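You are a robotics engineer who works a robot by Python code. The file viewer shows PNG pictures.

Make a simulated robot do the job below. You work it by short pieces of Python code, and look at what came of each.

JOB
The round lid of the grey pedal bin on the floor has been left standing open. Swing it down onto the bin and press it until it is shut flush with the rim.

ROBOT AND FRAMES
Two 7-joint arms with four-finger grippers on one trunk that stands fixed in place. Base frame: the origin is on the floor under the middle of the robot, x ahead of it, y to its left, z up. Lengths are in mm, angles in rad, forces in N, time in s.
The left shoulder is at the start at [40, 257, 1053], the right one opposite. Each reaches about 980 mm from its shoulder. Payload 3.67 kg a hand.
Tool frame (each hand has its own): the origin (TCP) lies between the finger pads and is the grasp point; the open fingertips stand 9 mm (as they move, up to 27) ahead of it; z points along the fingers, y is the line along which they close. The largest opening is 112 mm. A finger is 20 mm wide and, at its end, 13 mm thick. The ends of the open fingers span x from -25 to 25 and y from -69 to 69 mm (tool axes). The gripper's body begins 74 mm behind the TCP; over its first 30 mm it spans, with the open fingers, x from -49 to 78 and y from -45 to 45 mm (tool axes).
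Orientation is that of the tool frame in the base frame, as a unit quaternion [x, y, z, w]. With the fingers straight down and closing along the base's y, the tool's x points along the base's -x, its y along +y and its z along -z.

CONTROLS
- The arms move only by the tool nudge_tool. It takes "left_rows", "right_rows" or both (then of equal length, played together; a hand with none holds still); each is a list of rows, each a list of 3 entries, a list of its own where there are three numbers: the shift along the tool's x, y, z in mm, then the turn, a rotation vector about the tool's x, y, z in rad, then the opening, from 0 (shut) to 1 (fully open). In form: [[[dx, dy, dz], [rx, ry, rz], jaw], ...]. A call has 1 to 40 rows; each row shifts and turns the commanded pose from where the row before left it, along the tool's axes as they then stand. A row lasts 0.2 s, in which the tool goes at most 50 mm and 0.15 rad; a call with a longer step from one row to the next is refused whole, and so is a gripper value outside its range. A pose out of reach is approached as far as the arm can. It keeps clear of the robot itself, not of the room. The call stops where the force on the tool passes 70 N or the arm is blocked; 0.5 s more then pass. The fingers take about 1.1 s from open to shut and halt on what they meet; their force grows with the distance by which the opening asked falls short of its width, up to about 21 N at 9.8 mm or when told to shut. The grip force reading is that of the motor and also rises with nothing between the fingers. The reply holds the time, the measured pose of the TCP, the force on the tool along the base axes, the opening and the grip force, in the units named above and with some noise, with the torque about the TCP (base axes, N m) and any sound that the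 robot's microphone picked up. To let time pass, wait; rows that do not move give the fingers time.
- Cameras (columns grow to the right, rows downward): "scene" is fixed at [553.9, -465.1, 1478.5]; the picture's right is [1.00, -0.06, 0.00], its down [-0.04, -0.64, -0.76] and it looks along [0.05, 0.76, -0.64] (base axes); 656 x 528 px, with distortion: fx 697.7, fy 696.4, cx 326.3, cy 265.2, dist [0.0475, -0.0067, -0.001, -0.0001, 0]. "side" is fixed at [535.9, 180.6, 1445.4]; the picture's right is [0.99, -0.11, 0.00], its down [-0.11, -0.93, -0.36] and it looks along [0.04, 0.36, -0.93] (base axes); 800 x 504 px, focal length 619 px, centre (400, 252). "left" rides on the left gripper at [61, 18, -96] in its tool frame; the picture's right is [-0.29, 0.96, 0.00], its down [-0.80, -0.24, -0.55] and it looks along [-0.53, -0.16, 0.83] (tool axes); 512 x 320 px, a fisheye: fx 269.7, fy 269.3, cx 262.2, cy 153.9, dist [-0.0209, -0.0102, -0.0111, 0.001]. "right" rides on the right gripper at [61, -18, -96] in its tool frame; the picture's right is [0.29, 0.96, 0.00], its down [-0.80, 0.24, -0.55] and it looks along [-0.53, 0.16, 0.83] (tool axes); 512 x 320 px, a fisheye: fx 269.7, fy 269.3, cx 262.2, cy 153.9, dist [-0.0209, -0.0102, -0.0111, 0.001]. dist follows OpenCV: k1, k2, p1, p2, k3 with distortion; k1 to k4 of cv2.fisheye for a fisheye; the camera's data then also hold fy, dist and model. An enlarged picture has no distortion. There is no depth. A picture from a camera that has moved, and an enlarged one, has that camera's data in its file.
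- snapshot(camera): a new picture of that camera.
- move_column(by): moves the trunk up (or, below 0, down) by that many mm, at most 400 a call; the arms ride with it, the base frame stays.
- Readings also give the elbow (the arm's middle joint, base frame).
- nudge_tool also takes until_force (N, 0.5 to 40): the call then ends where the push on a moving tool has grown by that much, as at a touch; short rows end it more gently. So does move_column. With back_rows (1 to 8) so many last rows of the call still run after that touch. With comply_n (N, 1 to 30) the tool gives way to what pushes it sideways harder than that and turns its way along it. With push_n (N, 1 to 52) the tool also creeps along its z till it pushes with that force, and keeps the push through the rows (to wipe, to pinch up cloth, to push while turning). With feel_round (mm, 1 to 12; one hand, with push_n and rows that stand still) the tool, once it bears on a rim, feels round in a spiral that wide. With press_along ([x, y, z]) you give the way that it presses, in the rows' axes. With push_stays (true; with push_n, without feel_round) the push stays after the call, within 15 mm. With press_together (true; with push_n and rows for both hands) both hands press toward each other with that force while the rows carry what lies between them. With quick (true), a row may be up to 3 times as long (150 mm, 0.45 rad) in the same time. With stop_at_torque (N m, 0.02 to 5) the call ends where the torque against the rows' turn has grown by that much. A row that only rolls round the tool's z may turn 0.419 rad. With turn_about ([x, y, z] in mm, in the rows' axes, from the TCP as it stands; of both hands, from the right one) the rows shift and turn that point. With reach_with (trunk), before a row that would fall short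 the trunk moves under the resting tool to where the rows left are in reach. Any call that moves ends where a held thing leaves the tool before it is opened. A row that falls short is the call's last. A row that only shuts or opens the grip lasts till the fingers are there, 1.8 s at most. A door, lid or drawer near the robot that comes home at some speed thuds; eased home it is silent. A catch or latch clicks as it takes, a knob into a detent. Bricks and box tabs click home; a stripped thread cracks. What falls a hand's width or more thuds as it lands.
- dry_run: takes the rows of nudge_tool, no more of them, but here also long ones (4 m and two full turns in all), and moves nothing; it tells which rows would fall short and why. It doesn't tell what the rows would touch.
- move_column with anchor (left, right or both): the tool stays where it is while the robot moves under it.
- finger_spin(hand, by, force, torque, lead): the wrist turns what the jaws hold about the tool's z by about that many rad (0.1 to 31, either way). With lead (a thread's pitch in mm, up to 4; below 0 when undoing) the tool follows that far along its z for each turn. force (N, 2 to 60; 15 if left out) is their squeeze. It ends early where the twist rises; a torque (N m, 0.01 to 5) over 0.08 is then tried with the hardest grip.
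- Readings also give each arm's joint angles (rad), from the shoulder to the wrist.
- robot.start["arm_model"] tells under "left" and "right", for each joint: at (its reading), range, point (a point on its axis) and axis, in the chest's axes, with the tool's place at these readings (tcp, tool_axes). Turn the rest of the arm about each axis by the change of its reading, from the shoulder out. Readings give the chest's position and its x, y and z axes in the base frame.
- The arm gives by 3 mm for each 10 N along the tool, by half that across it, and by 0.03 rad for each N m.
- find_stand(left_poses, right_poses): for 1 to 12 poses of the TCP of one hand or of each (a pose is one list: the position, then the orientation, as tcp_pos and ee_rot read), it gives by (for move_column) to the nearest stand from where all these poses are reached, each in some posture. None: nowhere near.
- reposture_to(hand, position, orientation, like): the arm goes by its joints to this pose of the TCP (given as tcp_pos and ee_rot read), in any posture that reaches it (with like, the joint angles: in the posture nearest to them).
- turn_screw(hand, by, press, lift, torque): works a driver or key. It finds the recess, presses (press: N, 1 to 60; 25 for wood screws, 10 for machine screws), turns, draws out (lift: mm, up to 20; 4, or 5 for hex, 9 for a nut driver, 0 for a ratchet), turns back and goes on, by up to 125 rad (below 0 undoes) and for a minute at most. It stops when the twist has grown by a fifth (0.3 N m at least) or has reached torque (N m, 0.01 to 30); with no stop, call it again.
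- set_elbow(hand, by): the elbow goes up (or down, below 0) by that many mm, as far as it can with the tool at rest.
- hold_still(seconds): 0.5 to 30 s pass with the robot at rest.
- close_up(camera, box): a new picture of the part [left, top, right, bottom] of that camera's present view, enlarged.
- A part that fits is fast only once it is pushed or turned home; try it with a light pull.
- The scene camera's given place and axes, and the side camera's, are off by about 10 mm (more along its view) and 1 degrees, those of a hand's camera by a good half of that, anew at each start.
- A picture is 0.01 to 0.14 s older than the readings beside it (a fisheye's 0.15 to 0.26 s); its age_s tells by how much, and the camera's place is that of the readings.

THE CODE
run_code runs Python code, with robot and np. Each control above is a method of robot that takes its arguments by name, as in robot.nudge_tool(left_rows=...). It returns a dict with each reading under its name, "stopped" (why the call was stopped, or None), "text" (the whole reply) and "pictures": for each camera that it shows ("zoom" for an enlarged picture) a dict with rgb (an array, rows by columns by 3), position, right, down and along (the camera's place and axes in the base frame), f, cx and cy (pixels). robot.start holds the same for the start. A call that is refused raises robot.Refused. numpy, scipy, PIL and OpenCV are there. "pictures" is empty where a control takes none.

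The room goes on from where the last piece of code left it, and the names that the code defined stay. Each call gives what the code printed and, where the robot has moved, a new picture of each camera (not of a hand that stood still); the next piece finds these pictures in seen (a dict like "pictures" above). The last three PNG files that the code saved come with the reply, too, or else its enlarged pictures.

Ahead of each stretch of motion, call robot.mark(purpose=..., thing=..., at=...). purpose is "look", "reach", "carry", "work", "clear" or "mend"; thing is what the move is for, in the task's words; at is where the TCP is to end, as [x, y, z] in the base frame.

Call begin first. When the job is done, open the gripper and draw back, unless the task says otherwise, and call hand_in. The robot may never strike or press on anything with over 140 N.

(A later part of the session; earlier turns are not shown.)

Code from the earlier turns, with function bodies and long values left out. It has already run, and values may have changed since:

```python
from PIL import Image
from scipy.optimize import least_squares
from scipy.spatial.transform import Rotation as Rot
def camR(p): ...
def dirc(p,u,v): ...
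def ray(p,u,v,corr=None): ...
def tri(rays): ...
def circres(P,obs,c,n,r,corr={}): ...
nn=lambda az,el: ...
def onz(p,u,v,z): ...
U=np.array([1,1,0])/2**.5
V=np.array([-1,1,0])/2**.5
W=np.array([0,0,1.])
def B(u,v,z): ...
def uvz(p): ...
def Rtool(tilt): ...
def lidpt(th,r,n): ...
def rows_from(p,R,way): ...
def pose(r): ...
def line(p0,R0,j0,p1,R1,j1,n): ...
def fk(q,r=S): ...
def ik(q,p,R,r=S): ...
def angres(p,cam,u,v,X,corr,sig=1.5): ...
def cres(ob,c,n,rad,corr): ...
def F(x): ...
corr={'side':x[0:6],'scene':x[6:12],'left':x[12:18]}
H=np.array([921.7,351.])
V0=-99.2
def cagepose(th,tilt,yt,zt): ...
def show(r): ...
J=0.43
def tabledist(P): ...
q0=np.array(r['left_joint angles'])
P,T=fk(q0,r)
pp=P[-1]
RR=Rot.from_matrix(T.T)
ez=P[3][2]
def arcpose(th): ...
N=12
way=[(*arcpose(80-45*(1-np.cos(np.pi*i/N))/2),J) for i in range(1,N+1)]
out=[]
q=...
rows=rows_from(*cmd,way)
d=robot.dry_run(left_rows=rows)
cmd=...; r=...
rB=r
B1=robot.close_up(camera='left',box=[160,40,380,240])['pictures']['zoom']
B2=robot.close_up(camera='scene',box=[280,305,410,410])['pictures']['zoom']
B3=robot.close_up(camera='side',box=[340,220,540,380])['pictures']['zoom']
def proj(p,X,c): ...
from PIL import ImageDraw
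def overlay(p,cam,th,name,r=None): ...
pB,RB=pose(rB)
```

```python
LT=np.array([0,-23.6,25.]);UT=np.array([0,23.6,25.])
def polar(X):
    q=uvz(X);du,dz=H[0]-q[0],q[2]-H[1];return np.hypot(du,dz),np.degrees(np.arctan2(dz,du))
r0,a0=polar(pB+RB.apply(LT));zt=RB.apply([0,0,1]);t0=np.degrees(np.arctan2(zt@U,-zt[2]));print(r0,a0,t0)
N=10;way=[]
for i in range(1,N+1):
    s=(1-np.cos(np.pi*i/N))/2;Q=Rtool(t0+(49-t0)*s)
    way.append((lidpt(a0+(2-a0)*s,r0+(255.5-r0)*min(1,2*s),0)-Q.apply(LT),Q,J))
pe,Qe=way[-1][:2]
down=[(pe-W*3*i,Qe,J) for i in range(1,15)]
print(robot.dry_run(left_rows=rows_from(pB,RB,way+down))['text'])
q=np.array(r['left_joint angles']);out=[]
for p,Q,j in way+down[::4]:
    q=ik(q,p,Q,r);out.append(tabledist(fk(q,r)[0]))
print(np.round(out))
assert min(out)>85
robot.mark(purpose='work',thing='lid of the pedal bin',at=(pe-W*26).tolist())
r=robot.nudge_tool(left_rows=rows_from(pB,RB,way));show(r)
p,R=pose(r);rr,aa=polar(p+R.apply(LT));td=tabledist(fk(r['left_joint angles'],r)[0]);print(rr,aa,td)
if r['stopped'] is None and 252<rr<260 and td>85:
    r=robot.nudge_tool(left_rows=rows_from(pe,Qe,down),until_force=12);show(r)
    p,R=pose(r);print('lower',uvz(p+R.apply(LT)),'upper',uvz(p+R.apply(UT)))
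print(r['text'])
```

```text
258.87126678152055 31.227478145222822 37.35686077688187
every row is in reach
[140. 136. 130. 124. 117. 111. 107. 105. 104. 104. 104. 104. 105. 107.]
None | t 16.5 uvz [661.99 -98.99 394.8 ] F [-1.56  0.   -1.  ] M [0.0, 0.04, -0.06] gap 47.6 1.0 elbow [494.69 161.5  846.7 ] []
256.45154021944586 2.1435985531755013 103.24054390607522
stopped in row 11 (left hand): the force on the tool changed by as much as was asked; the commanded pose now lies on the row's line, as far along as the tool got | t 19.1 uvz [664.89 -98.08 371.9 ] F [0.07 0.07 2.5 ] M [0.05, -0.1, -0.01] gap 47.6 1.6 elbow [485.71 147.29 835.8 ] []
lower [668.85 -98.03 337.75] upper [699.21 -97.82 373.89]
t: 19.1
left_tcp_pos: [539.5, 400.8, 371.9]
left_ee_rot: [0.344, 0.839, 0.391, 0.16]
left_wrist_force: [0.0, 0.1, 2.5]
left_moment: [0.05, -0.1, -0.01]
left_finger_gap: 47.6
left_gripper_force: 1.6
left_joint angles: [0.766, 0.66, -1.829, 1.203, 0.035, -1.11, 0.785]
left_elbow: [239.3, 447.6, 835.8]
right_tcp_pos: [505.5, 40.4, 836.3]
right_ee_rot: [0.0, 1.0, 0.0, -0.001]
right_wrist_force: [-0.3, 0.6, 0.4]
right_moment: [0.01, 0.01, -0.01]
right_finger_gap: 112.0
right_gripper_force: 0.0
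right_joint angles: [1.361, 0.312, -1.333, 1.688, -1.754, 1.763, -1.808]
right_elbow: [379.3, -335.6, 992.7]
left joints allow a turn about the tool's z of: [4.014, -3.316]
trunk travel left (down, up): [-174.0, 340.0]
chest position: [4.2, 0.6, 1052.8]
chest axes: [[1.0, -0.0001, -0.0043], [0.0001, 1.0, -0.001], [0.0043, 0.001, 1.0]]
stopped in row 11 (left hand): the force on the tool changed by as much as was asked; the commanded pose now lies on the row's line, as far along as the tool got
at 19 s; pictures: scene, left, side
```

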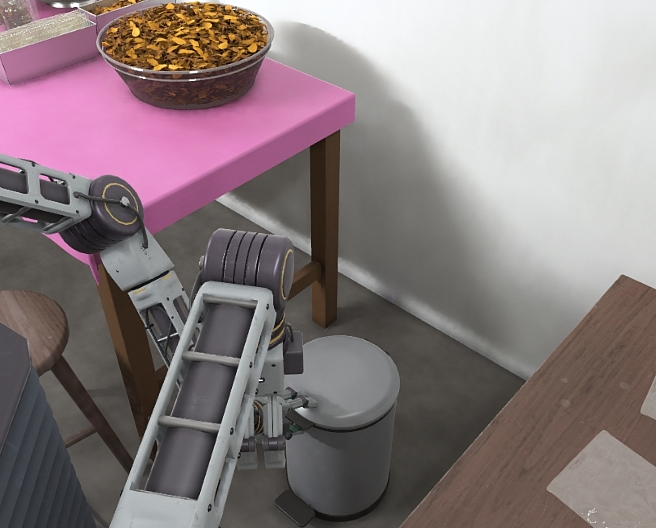

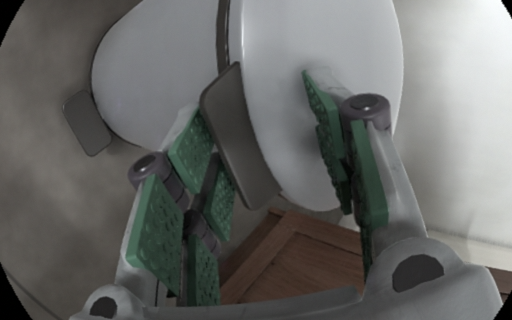

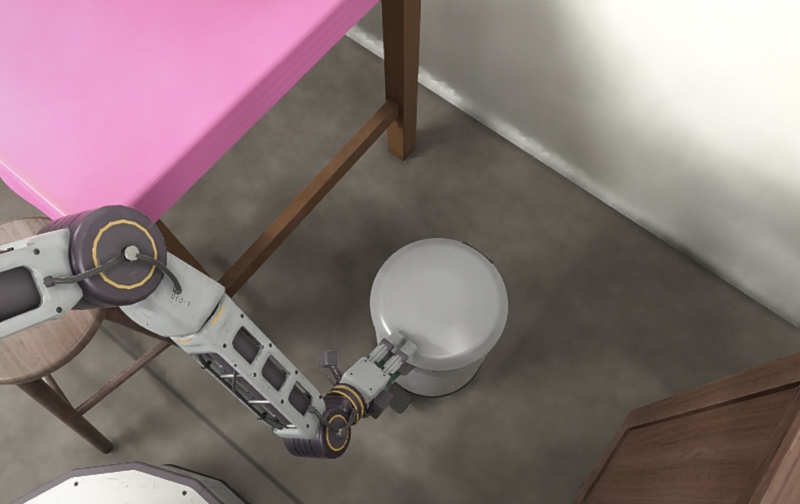

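```python
rC=r
C1=robot.close_up(camera='left',box=[170,0,300,130])['pictures']['zoom']
C2=robot.close_up(camera='scene',box=[282,355,406,450])['pictures']['zoom']
overlay(C1,'left',0,'c1.png');overlay(C2,'scene',0,'c2.png')
C3=robot.close_up(camera='scene',box=[300,375,405,455])['pictures']['zoom']
im=Image.fromarray(C3['rgb']); im.resize((im.width*2,im.height*2),Image.LANCZOS).save('c3.png')
```

```text
at 19 s; pictures: c1.png, c2.png, c3.png
```

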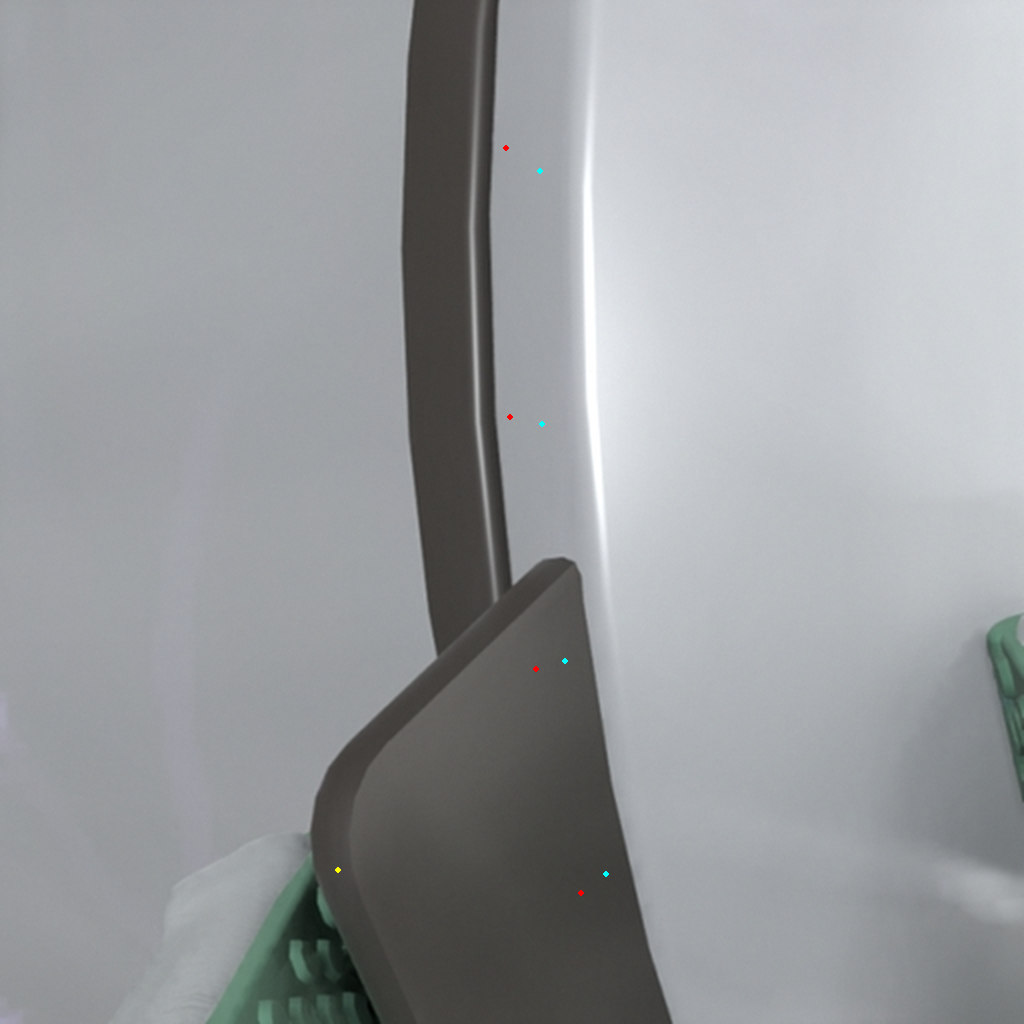

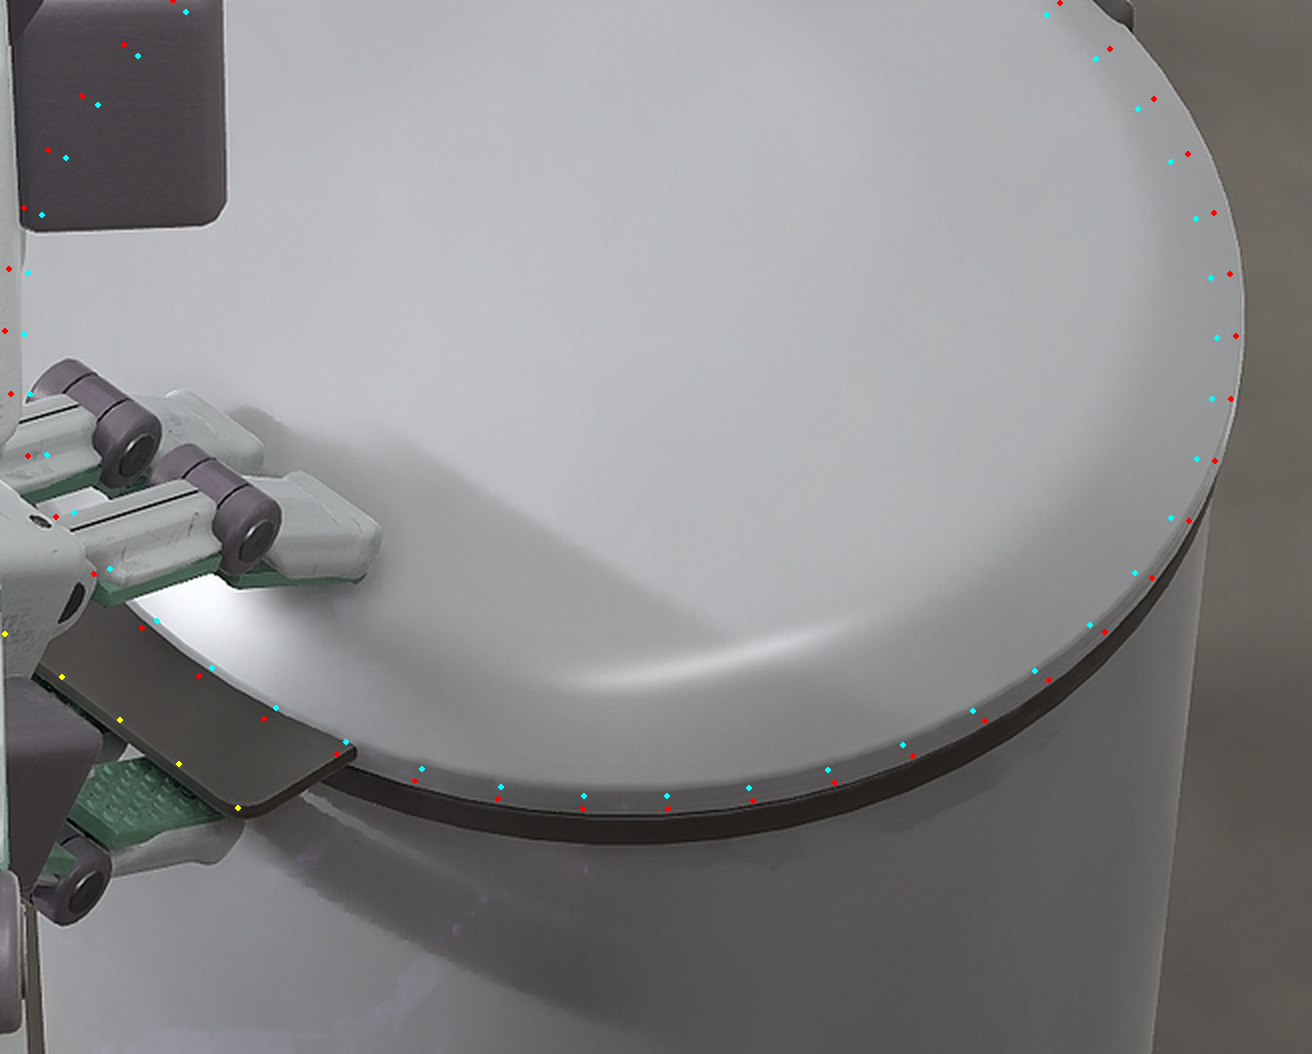

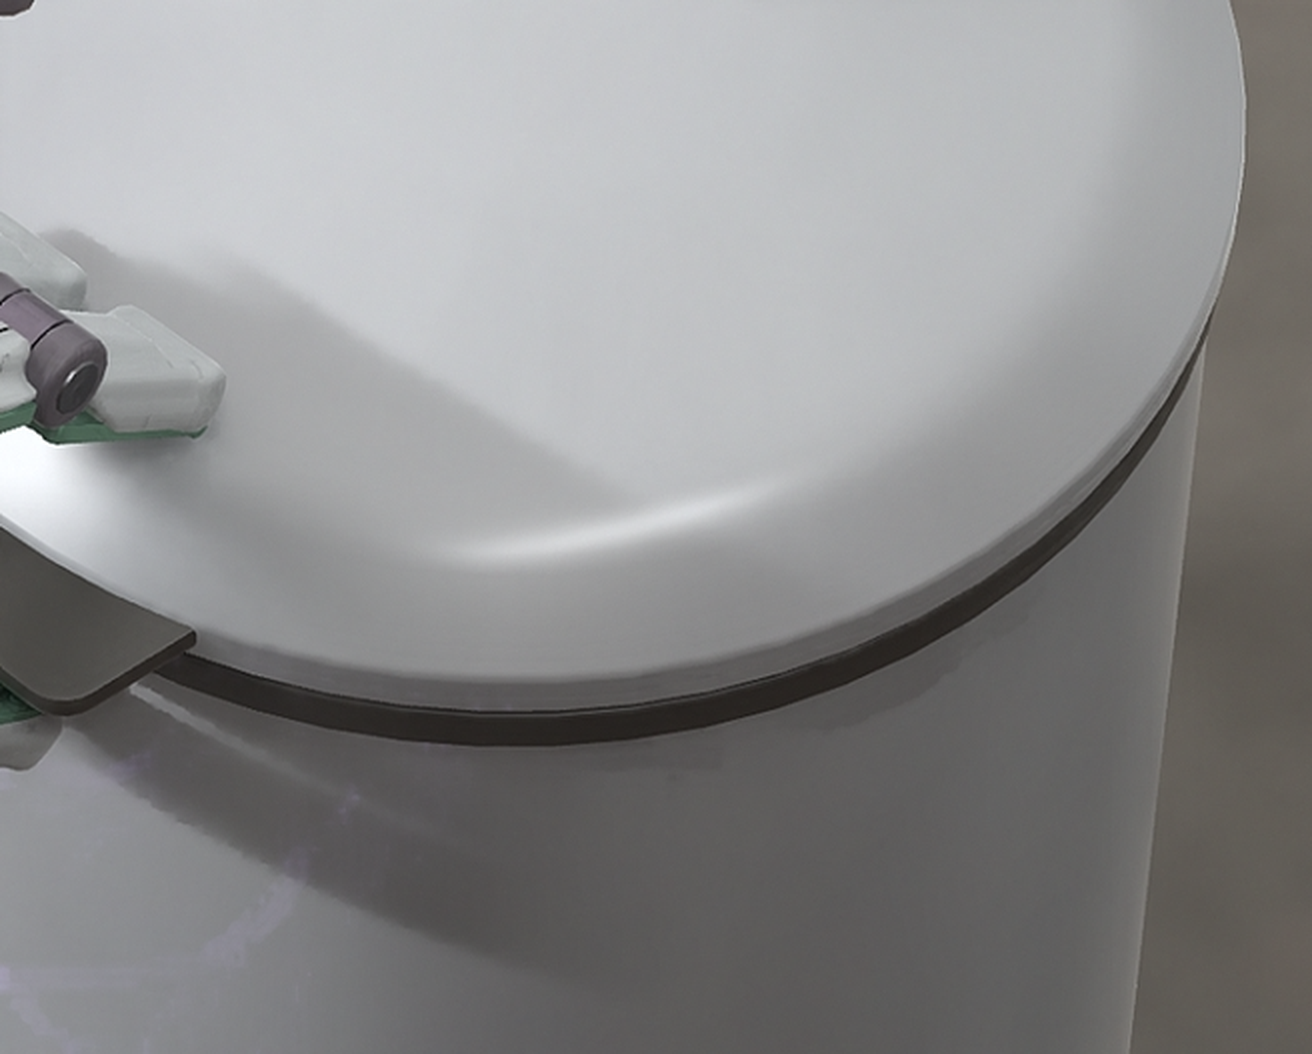

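```python
p,R=pose(rC);pf=p-R.apply([0,0,125])
way=[(a,b,min(1,J+0.15*(i+1))) for i,(a,b,_) in enumerate(line(p,R,J,pf,R,1,9))]
q=np.array(rC['left_joint angles']);out=[]
for a,Q,j in way:
    q=ik(q,a,Q,rC);out.append(tabledist(fk(q,rC)[0]))
rows=rows_from(p,R,way);d=robot.dry_run(left_rows=rows);print(np.round(out),d['text'])
assert min(out)>90 and 'every row' in d['text']
robot.mark(purpose='clear',thing='lid of the pedal bin',at=pf.tolist())
r=robot.nudge_tool(left_rows=rows);show(r);print(r['text'])
D1=robot.close_up(camera='left',box=[170,0,310,140])['pictures']['zoom']
D2=robot.close_up(camera='scene',box=[276,330,406,450])['pictures']['zoom']
D3=robot.close_up(camera='side',box=[340,225,540,420])['pictures']['zoom']
overlay(D1,'left',0,'d1.png');overlay(D2,'scene',0,'d2.png');overlay(D3,'side',0,'d3.png')
```

```text
[106. 104. 103. 102. 101. 102. 102. 103. 103.] every row is in reach
None | t 21.5 uvz [ 567.52 -100.55  451.1 ] F [-0.35 -0.35  0.  ] M [0.01, -0.01, -0.04] gap 112.2 0.1 elbow [504.66 180.67 864.8 ] []
t: 21.5
left_tcp_pos: [472.4, 330.2, 451.1]
left_ee_rot: [0.348, 0.839, 0.387, 0.159]
left_wrist_force: [0.0, -0.5, 0.0]
left_moment: [0.01, -0.01, -0.04]
left_finger_gap: 112.2
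left_gripper_force: 0.1
left_joint angles: [0.801, 0.798, -1.829, 1.667, 0.033, -1.429, 0.766]
left_elbow: [229.1, 484.6, 864.8]
right_tcp_pos: [505.5, 40.7, 836.3]
right_ee_rot: [0.0, 1.0, 0.0, -0.001]
right_wrist_force: [-0.4, 0.3, 0.2]
right_moment: [0.02, 0.01, 0.01]
right_finger_gap: 112.0
right_gripper_force: 0.0
right_joint angles: [1.361, 0.312, -1.333, 1.688, -1.754, 1.761, -1.808]
right_elbow: [379.3, -335.6, 992.7]
left joints allow a turn about the tool's z of: [4.189, -3.316]
trunk travel left (down, up): [-174.0, 340.0]
chest position: [3.8, 0.1, 1053.9]
chest axes: [[1.0, 0.0, -0.0043], [0.0, 1.0, -0.0012], [0.0043, 0.0012, 1.0]]
at 22 s; pictures: scene, left, side, d1.png, d2.png, d3.png
```

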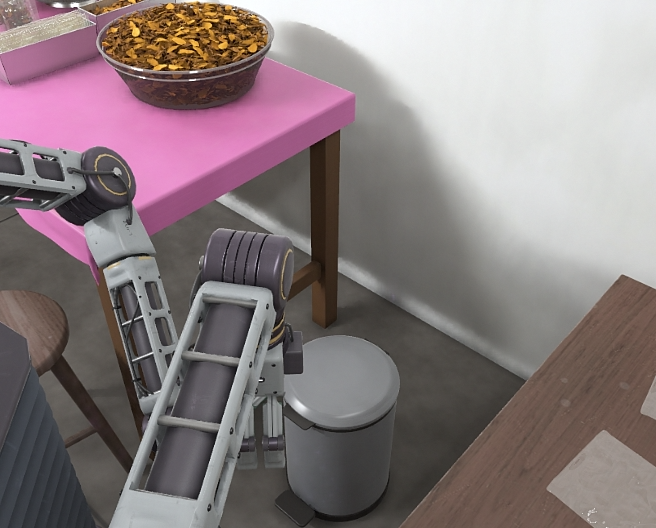

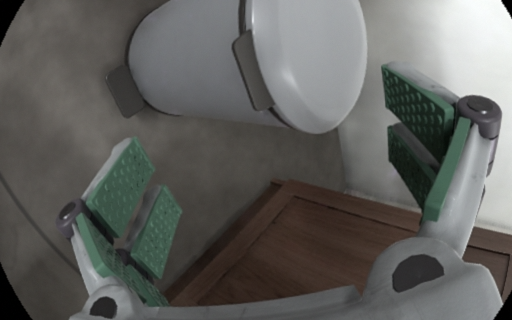

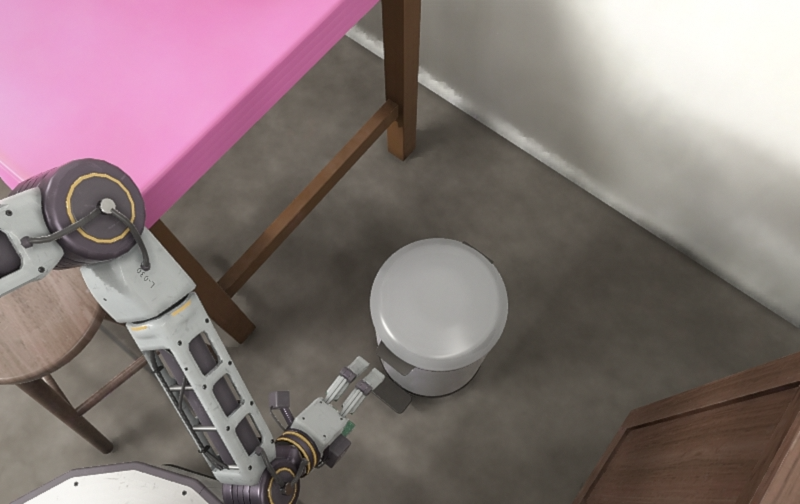

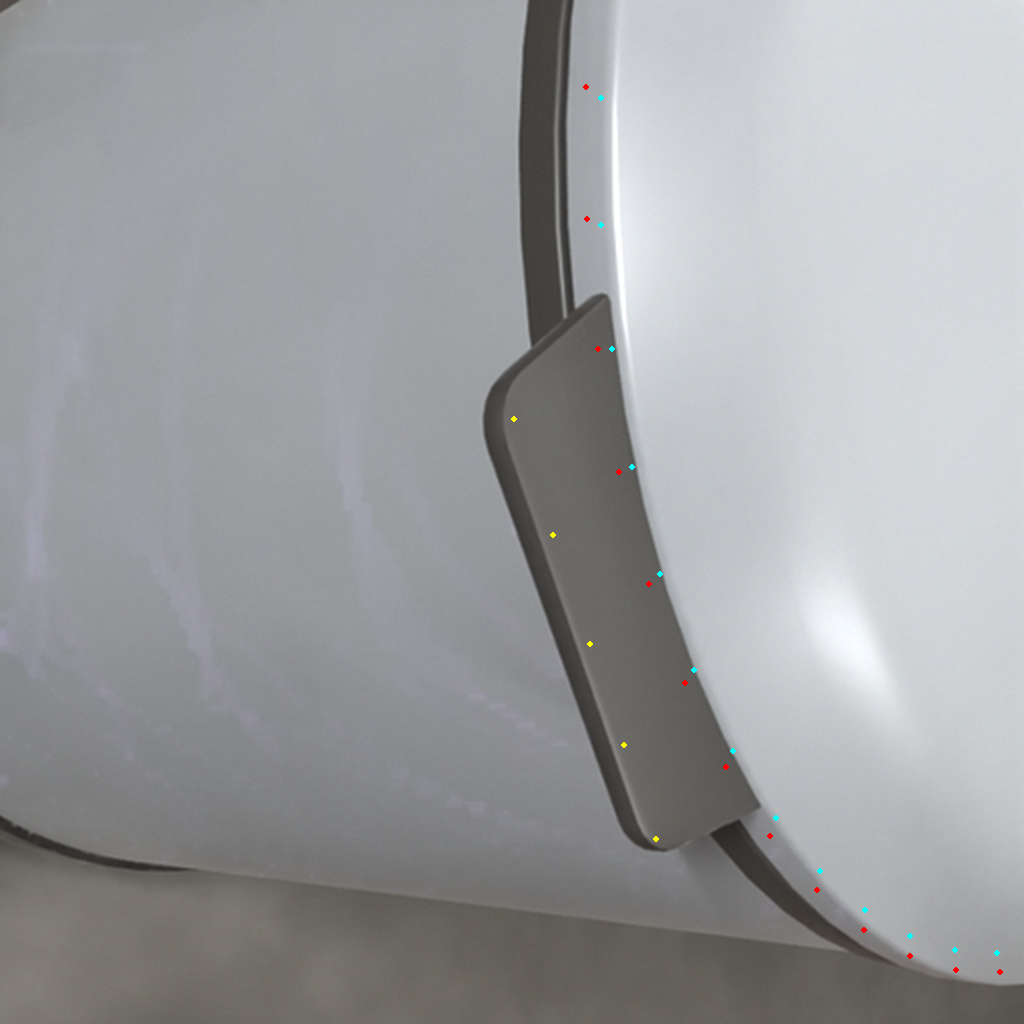

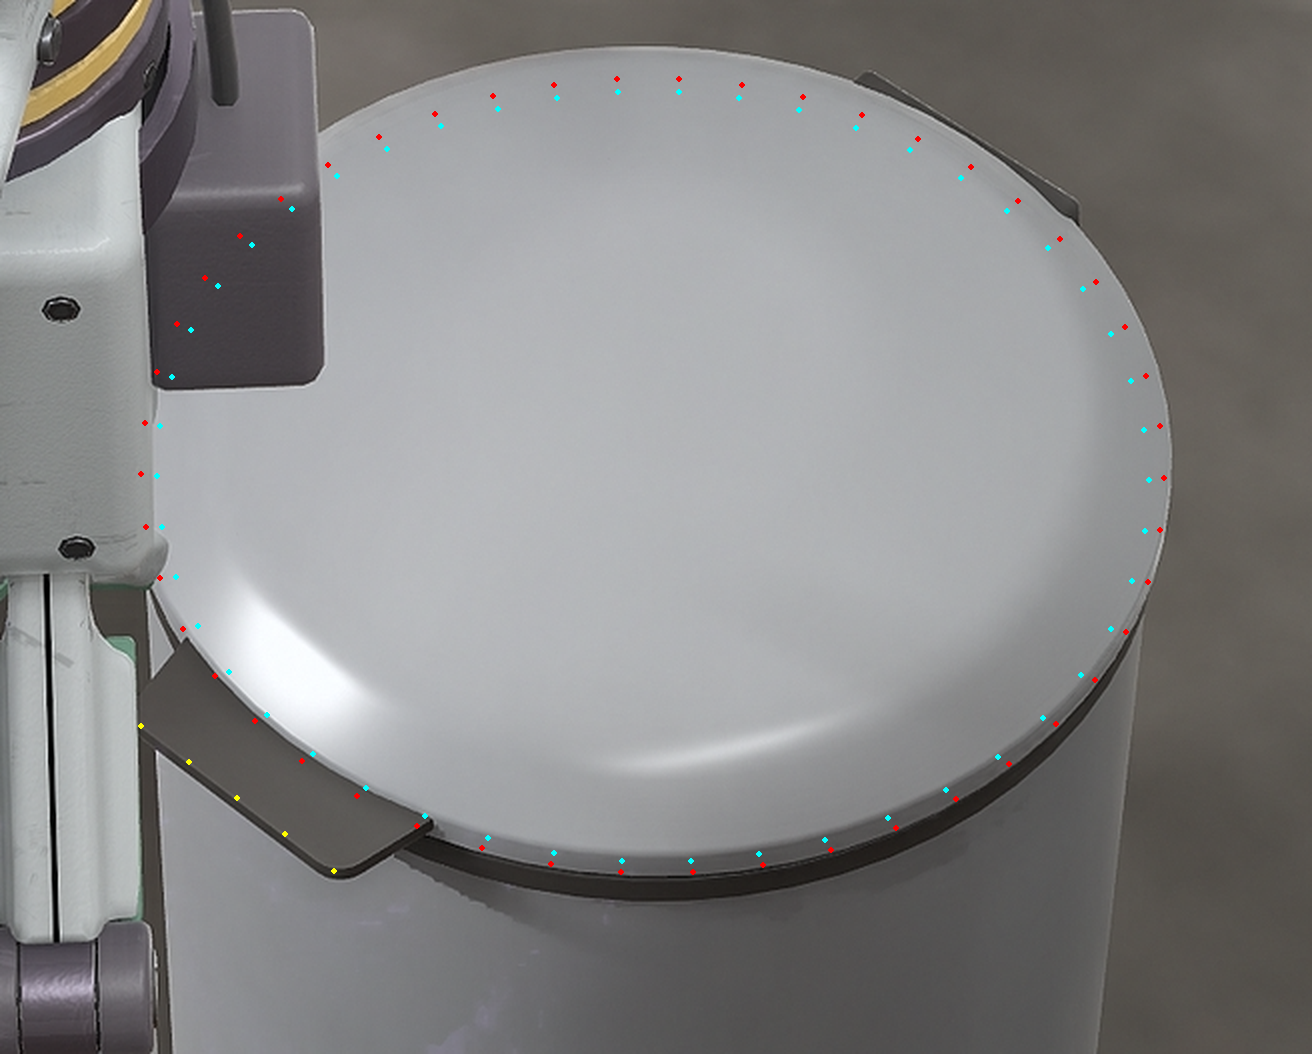

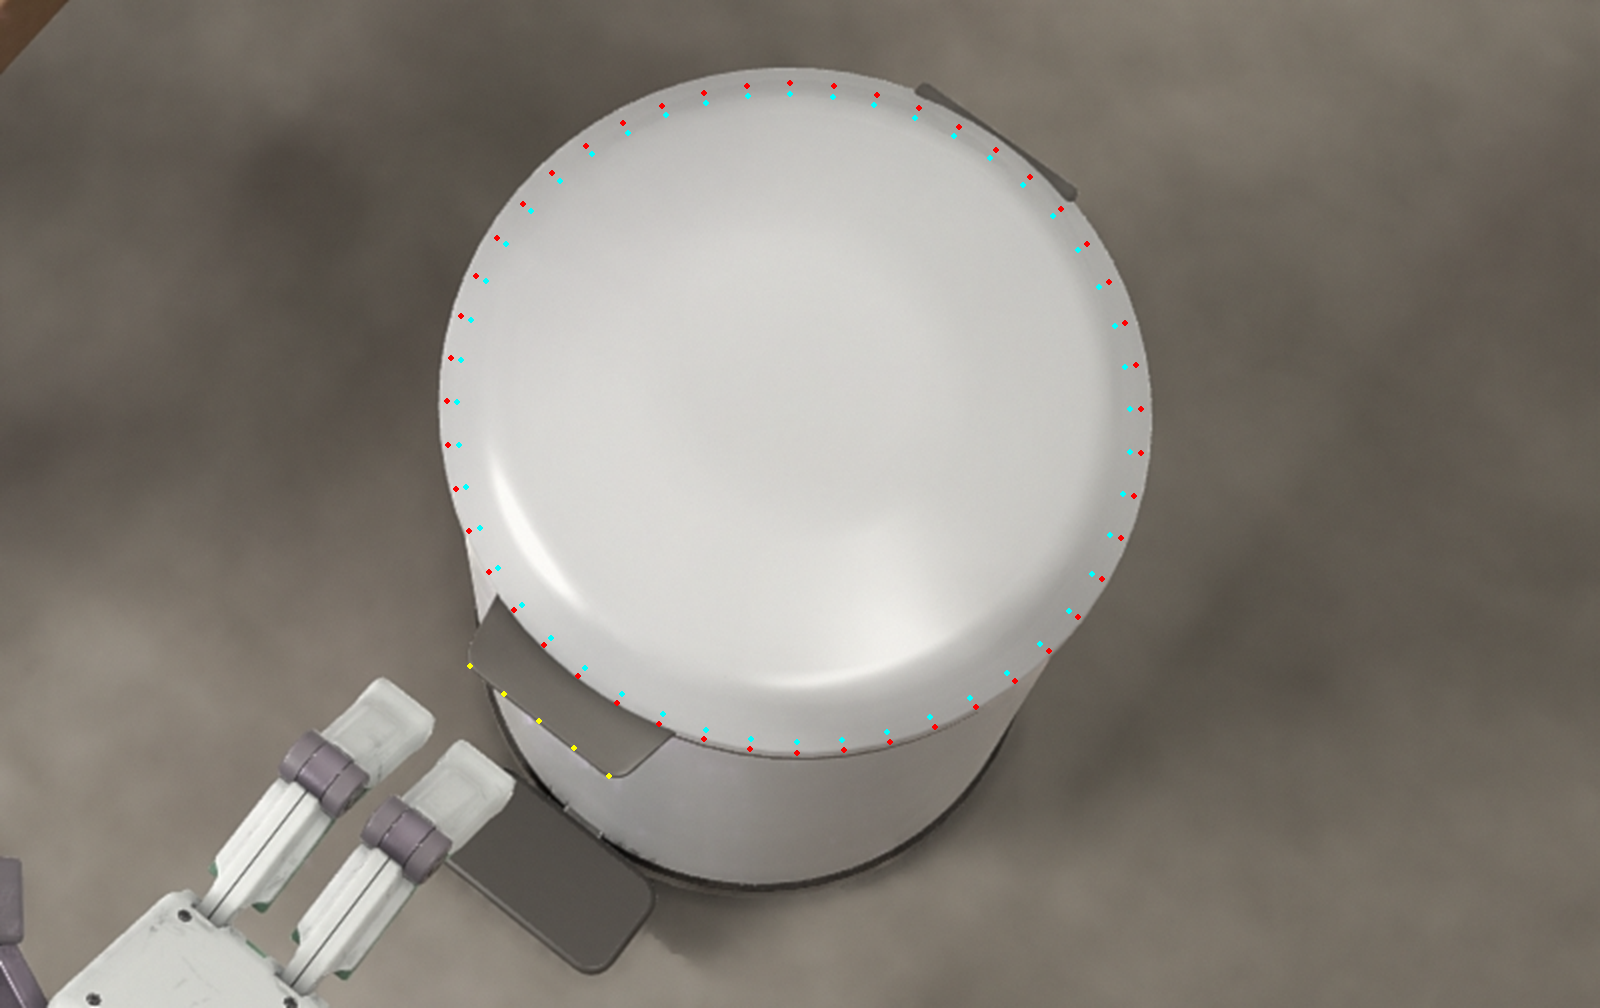

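Request:
hand_in()

```text
Handed in.
```

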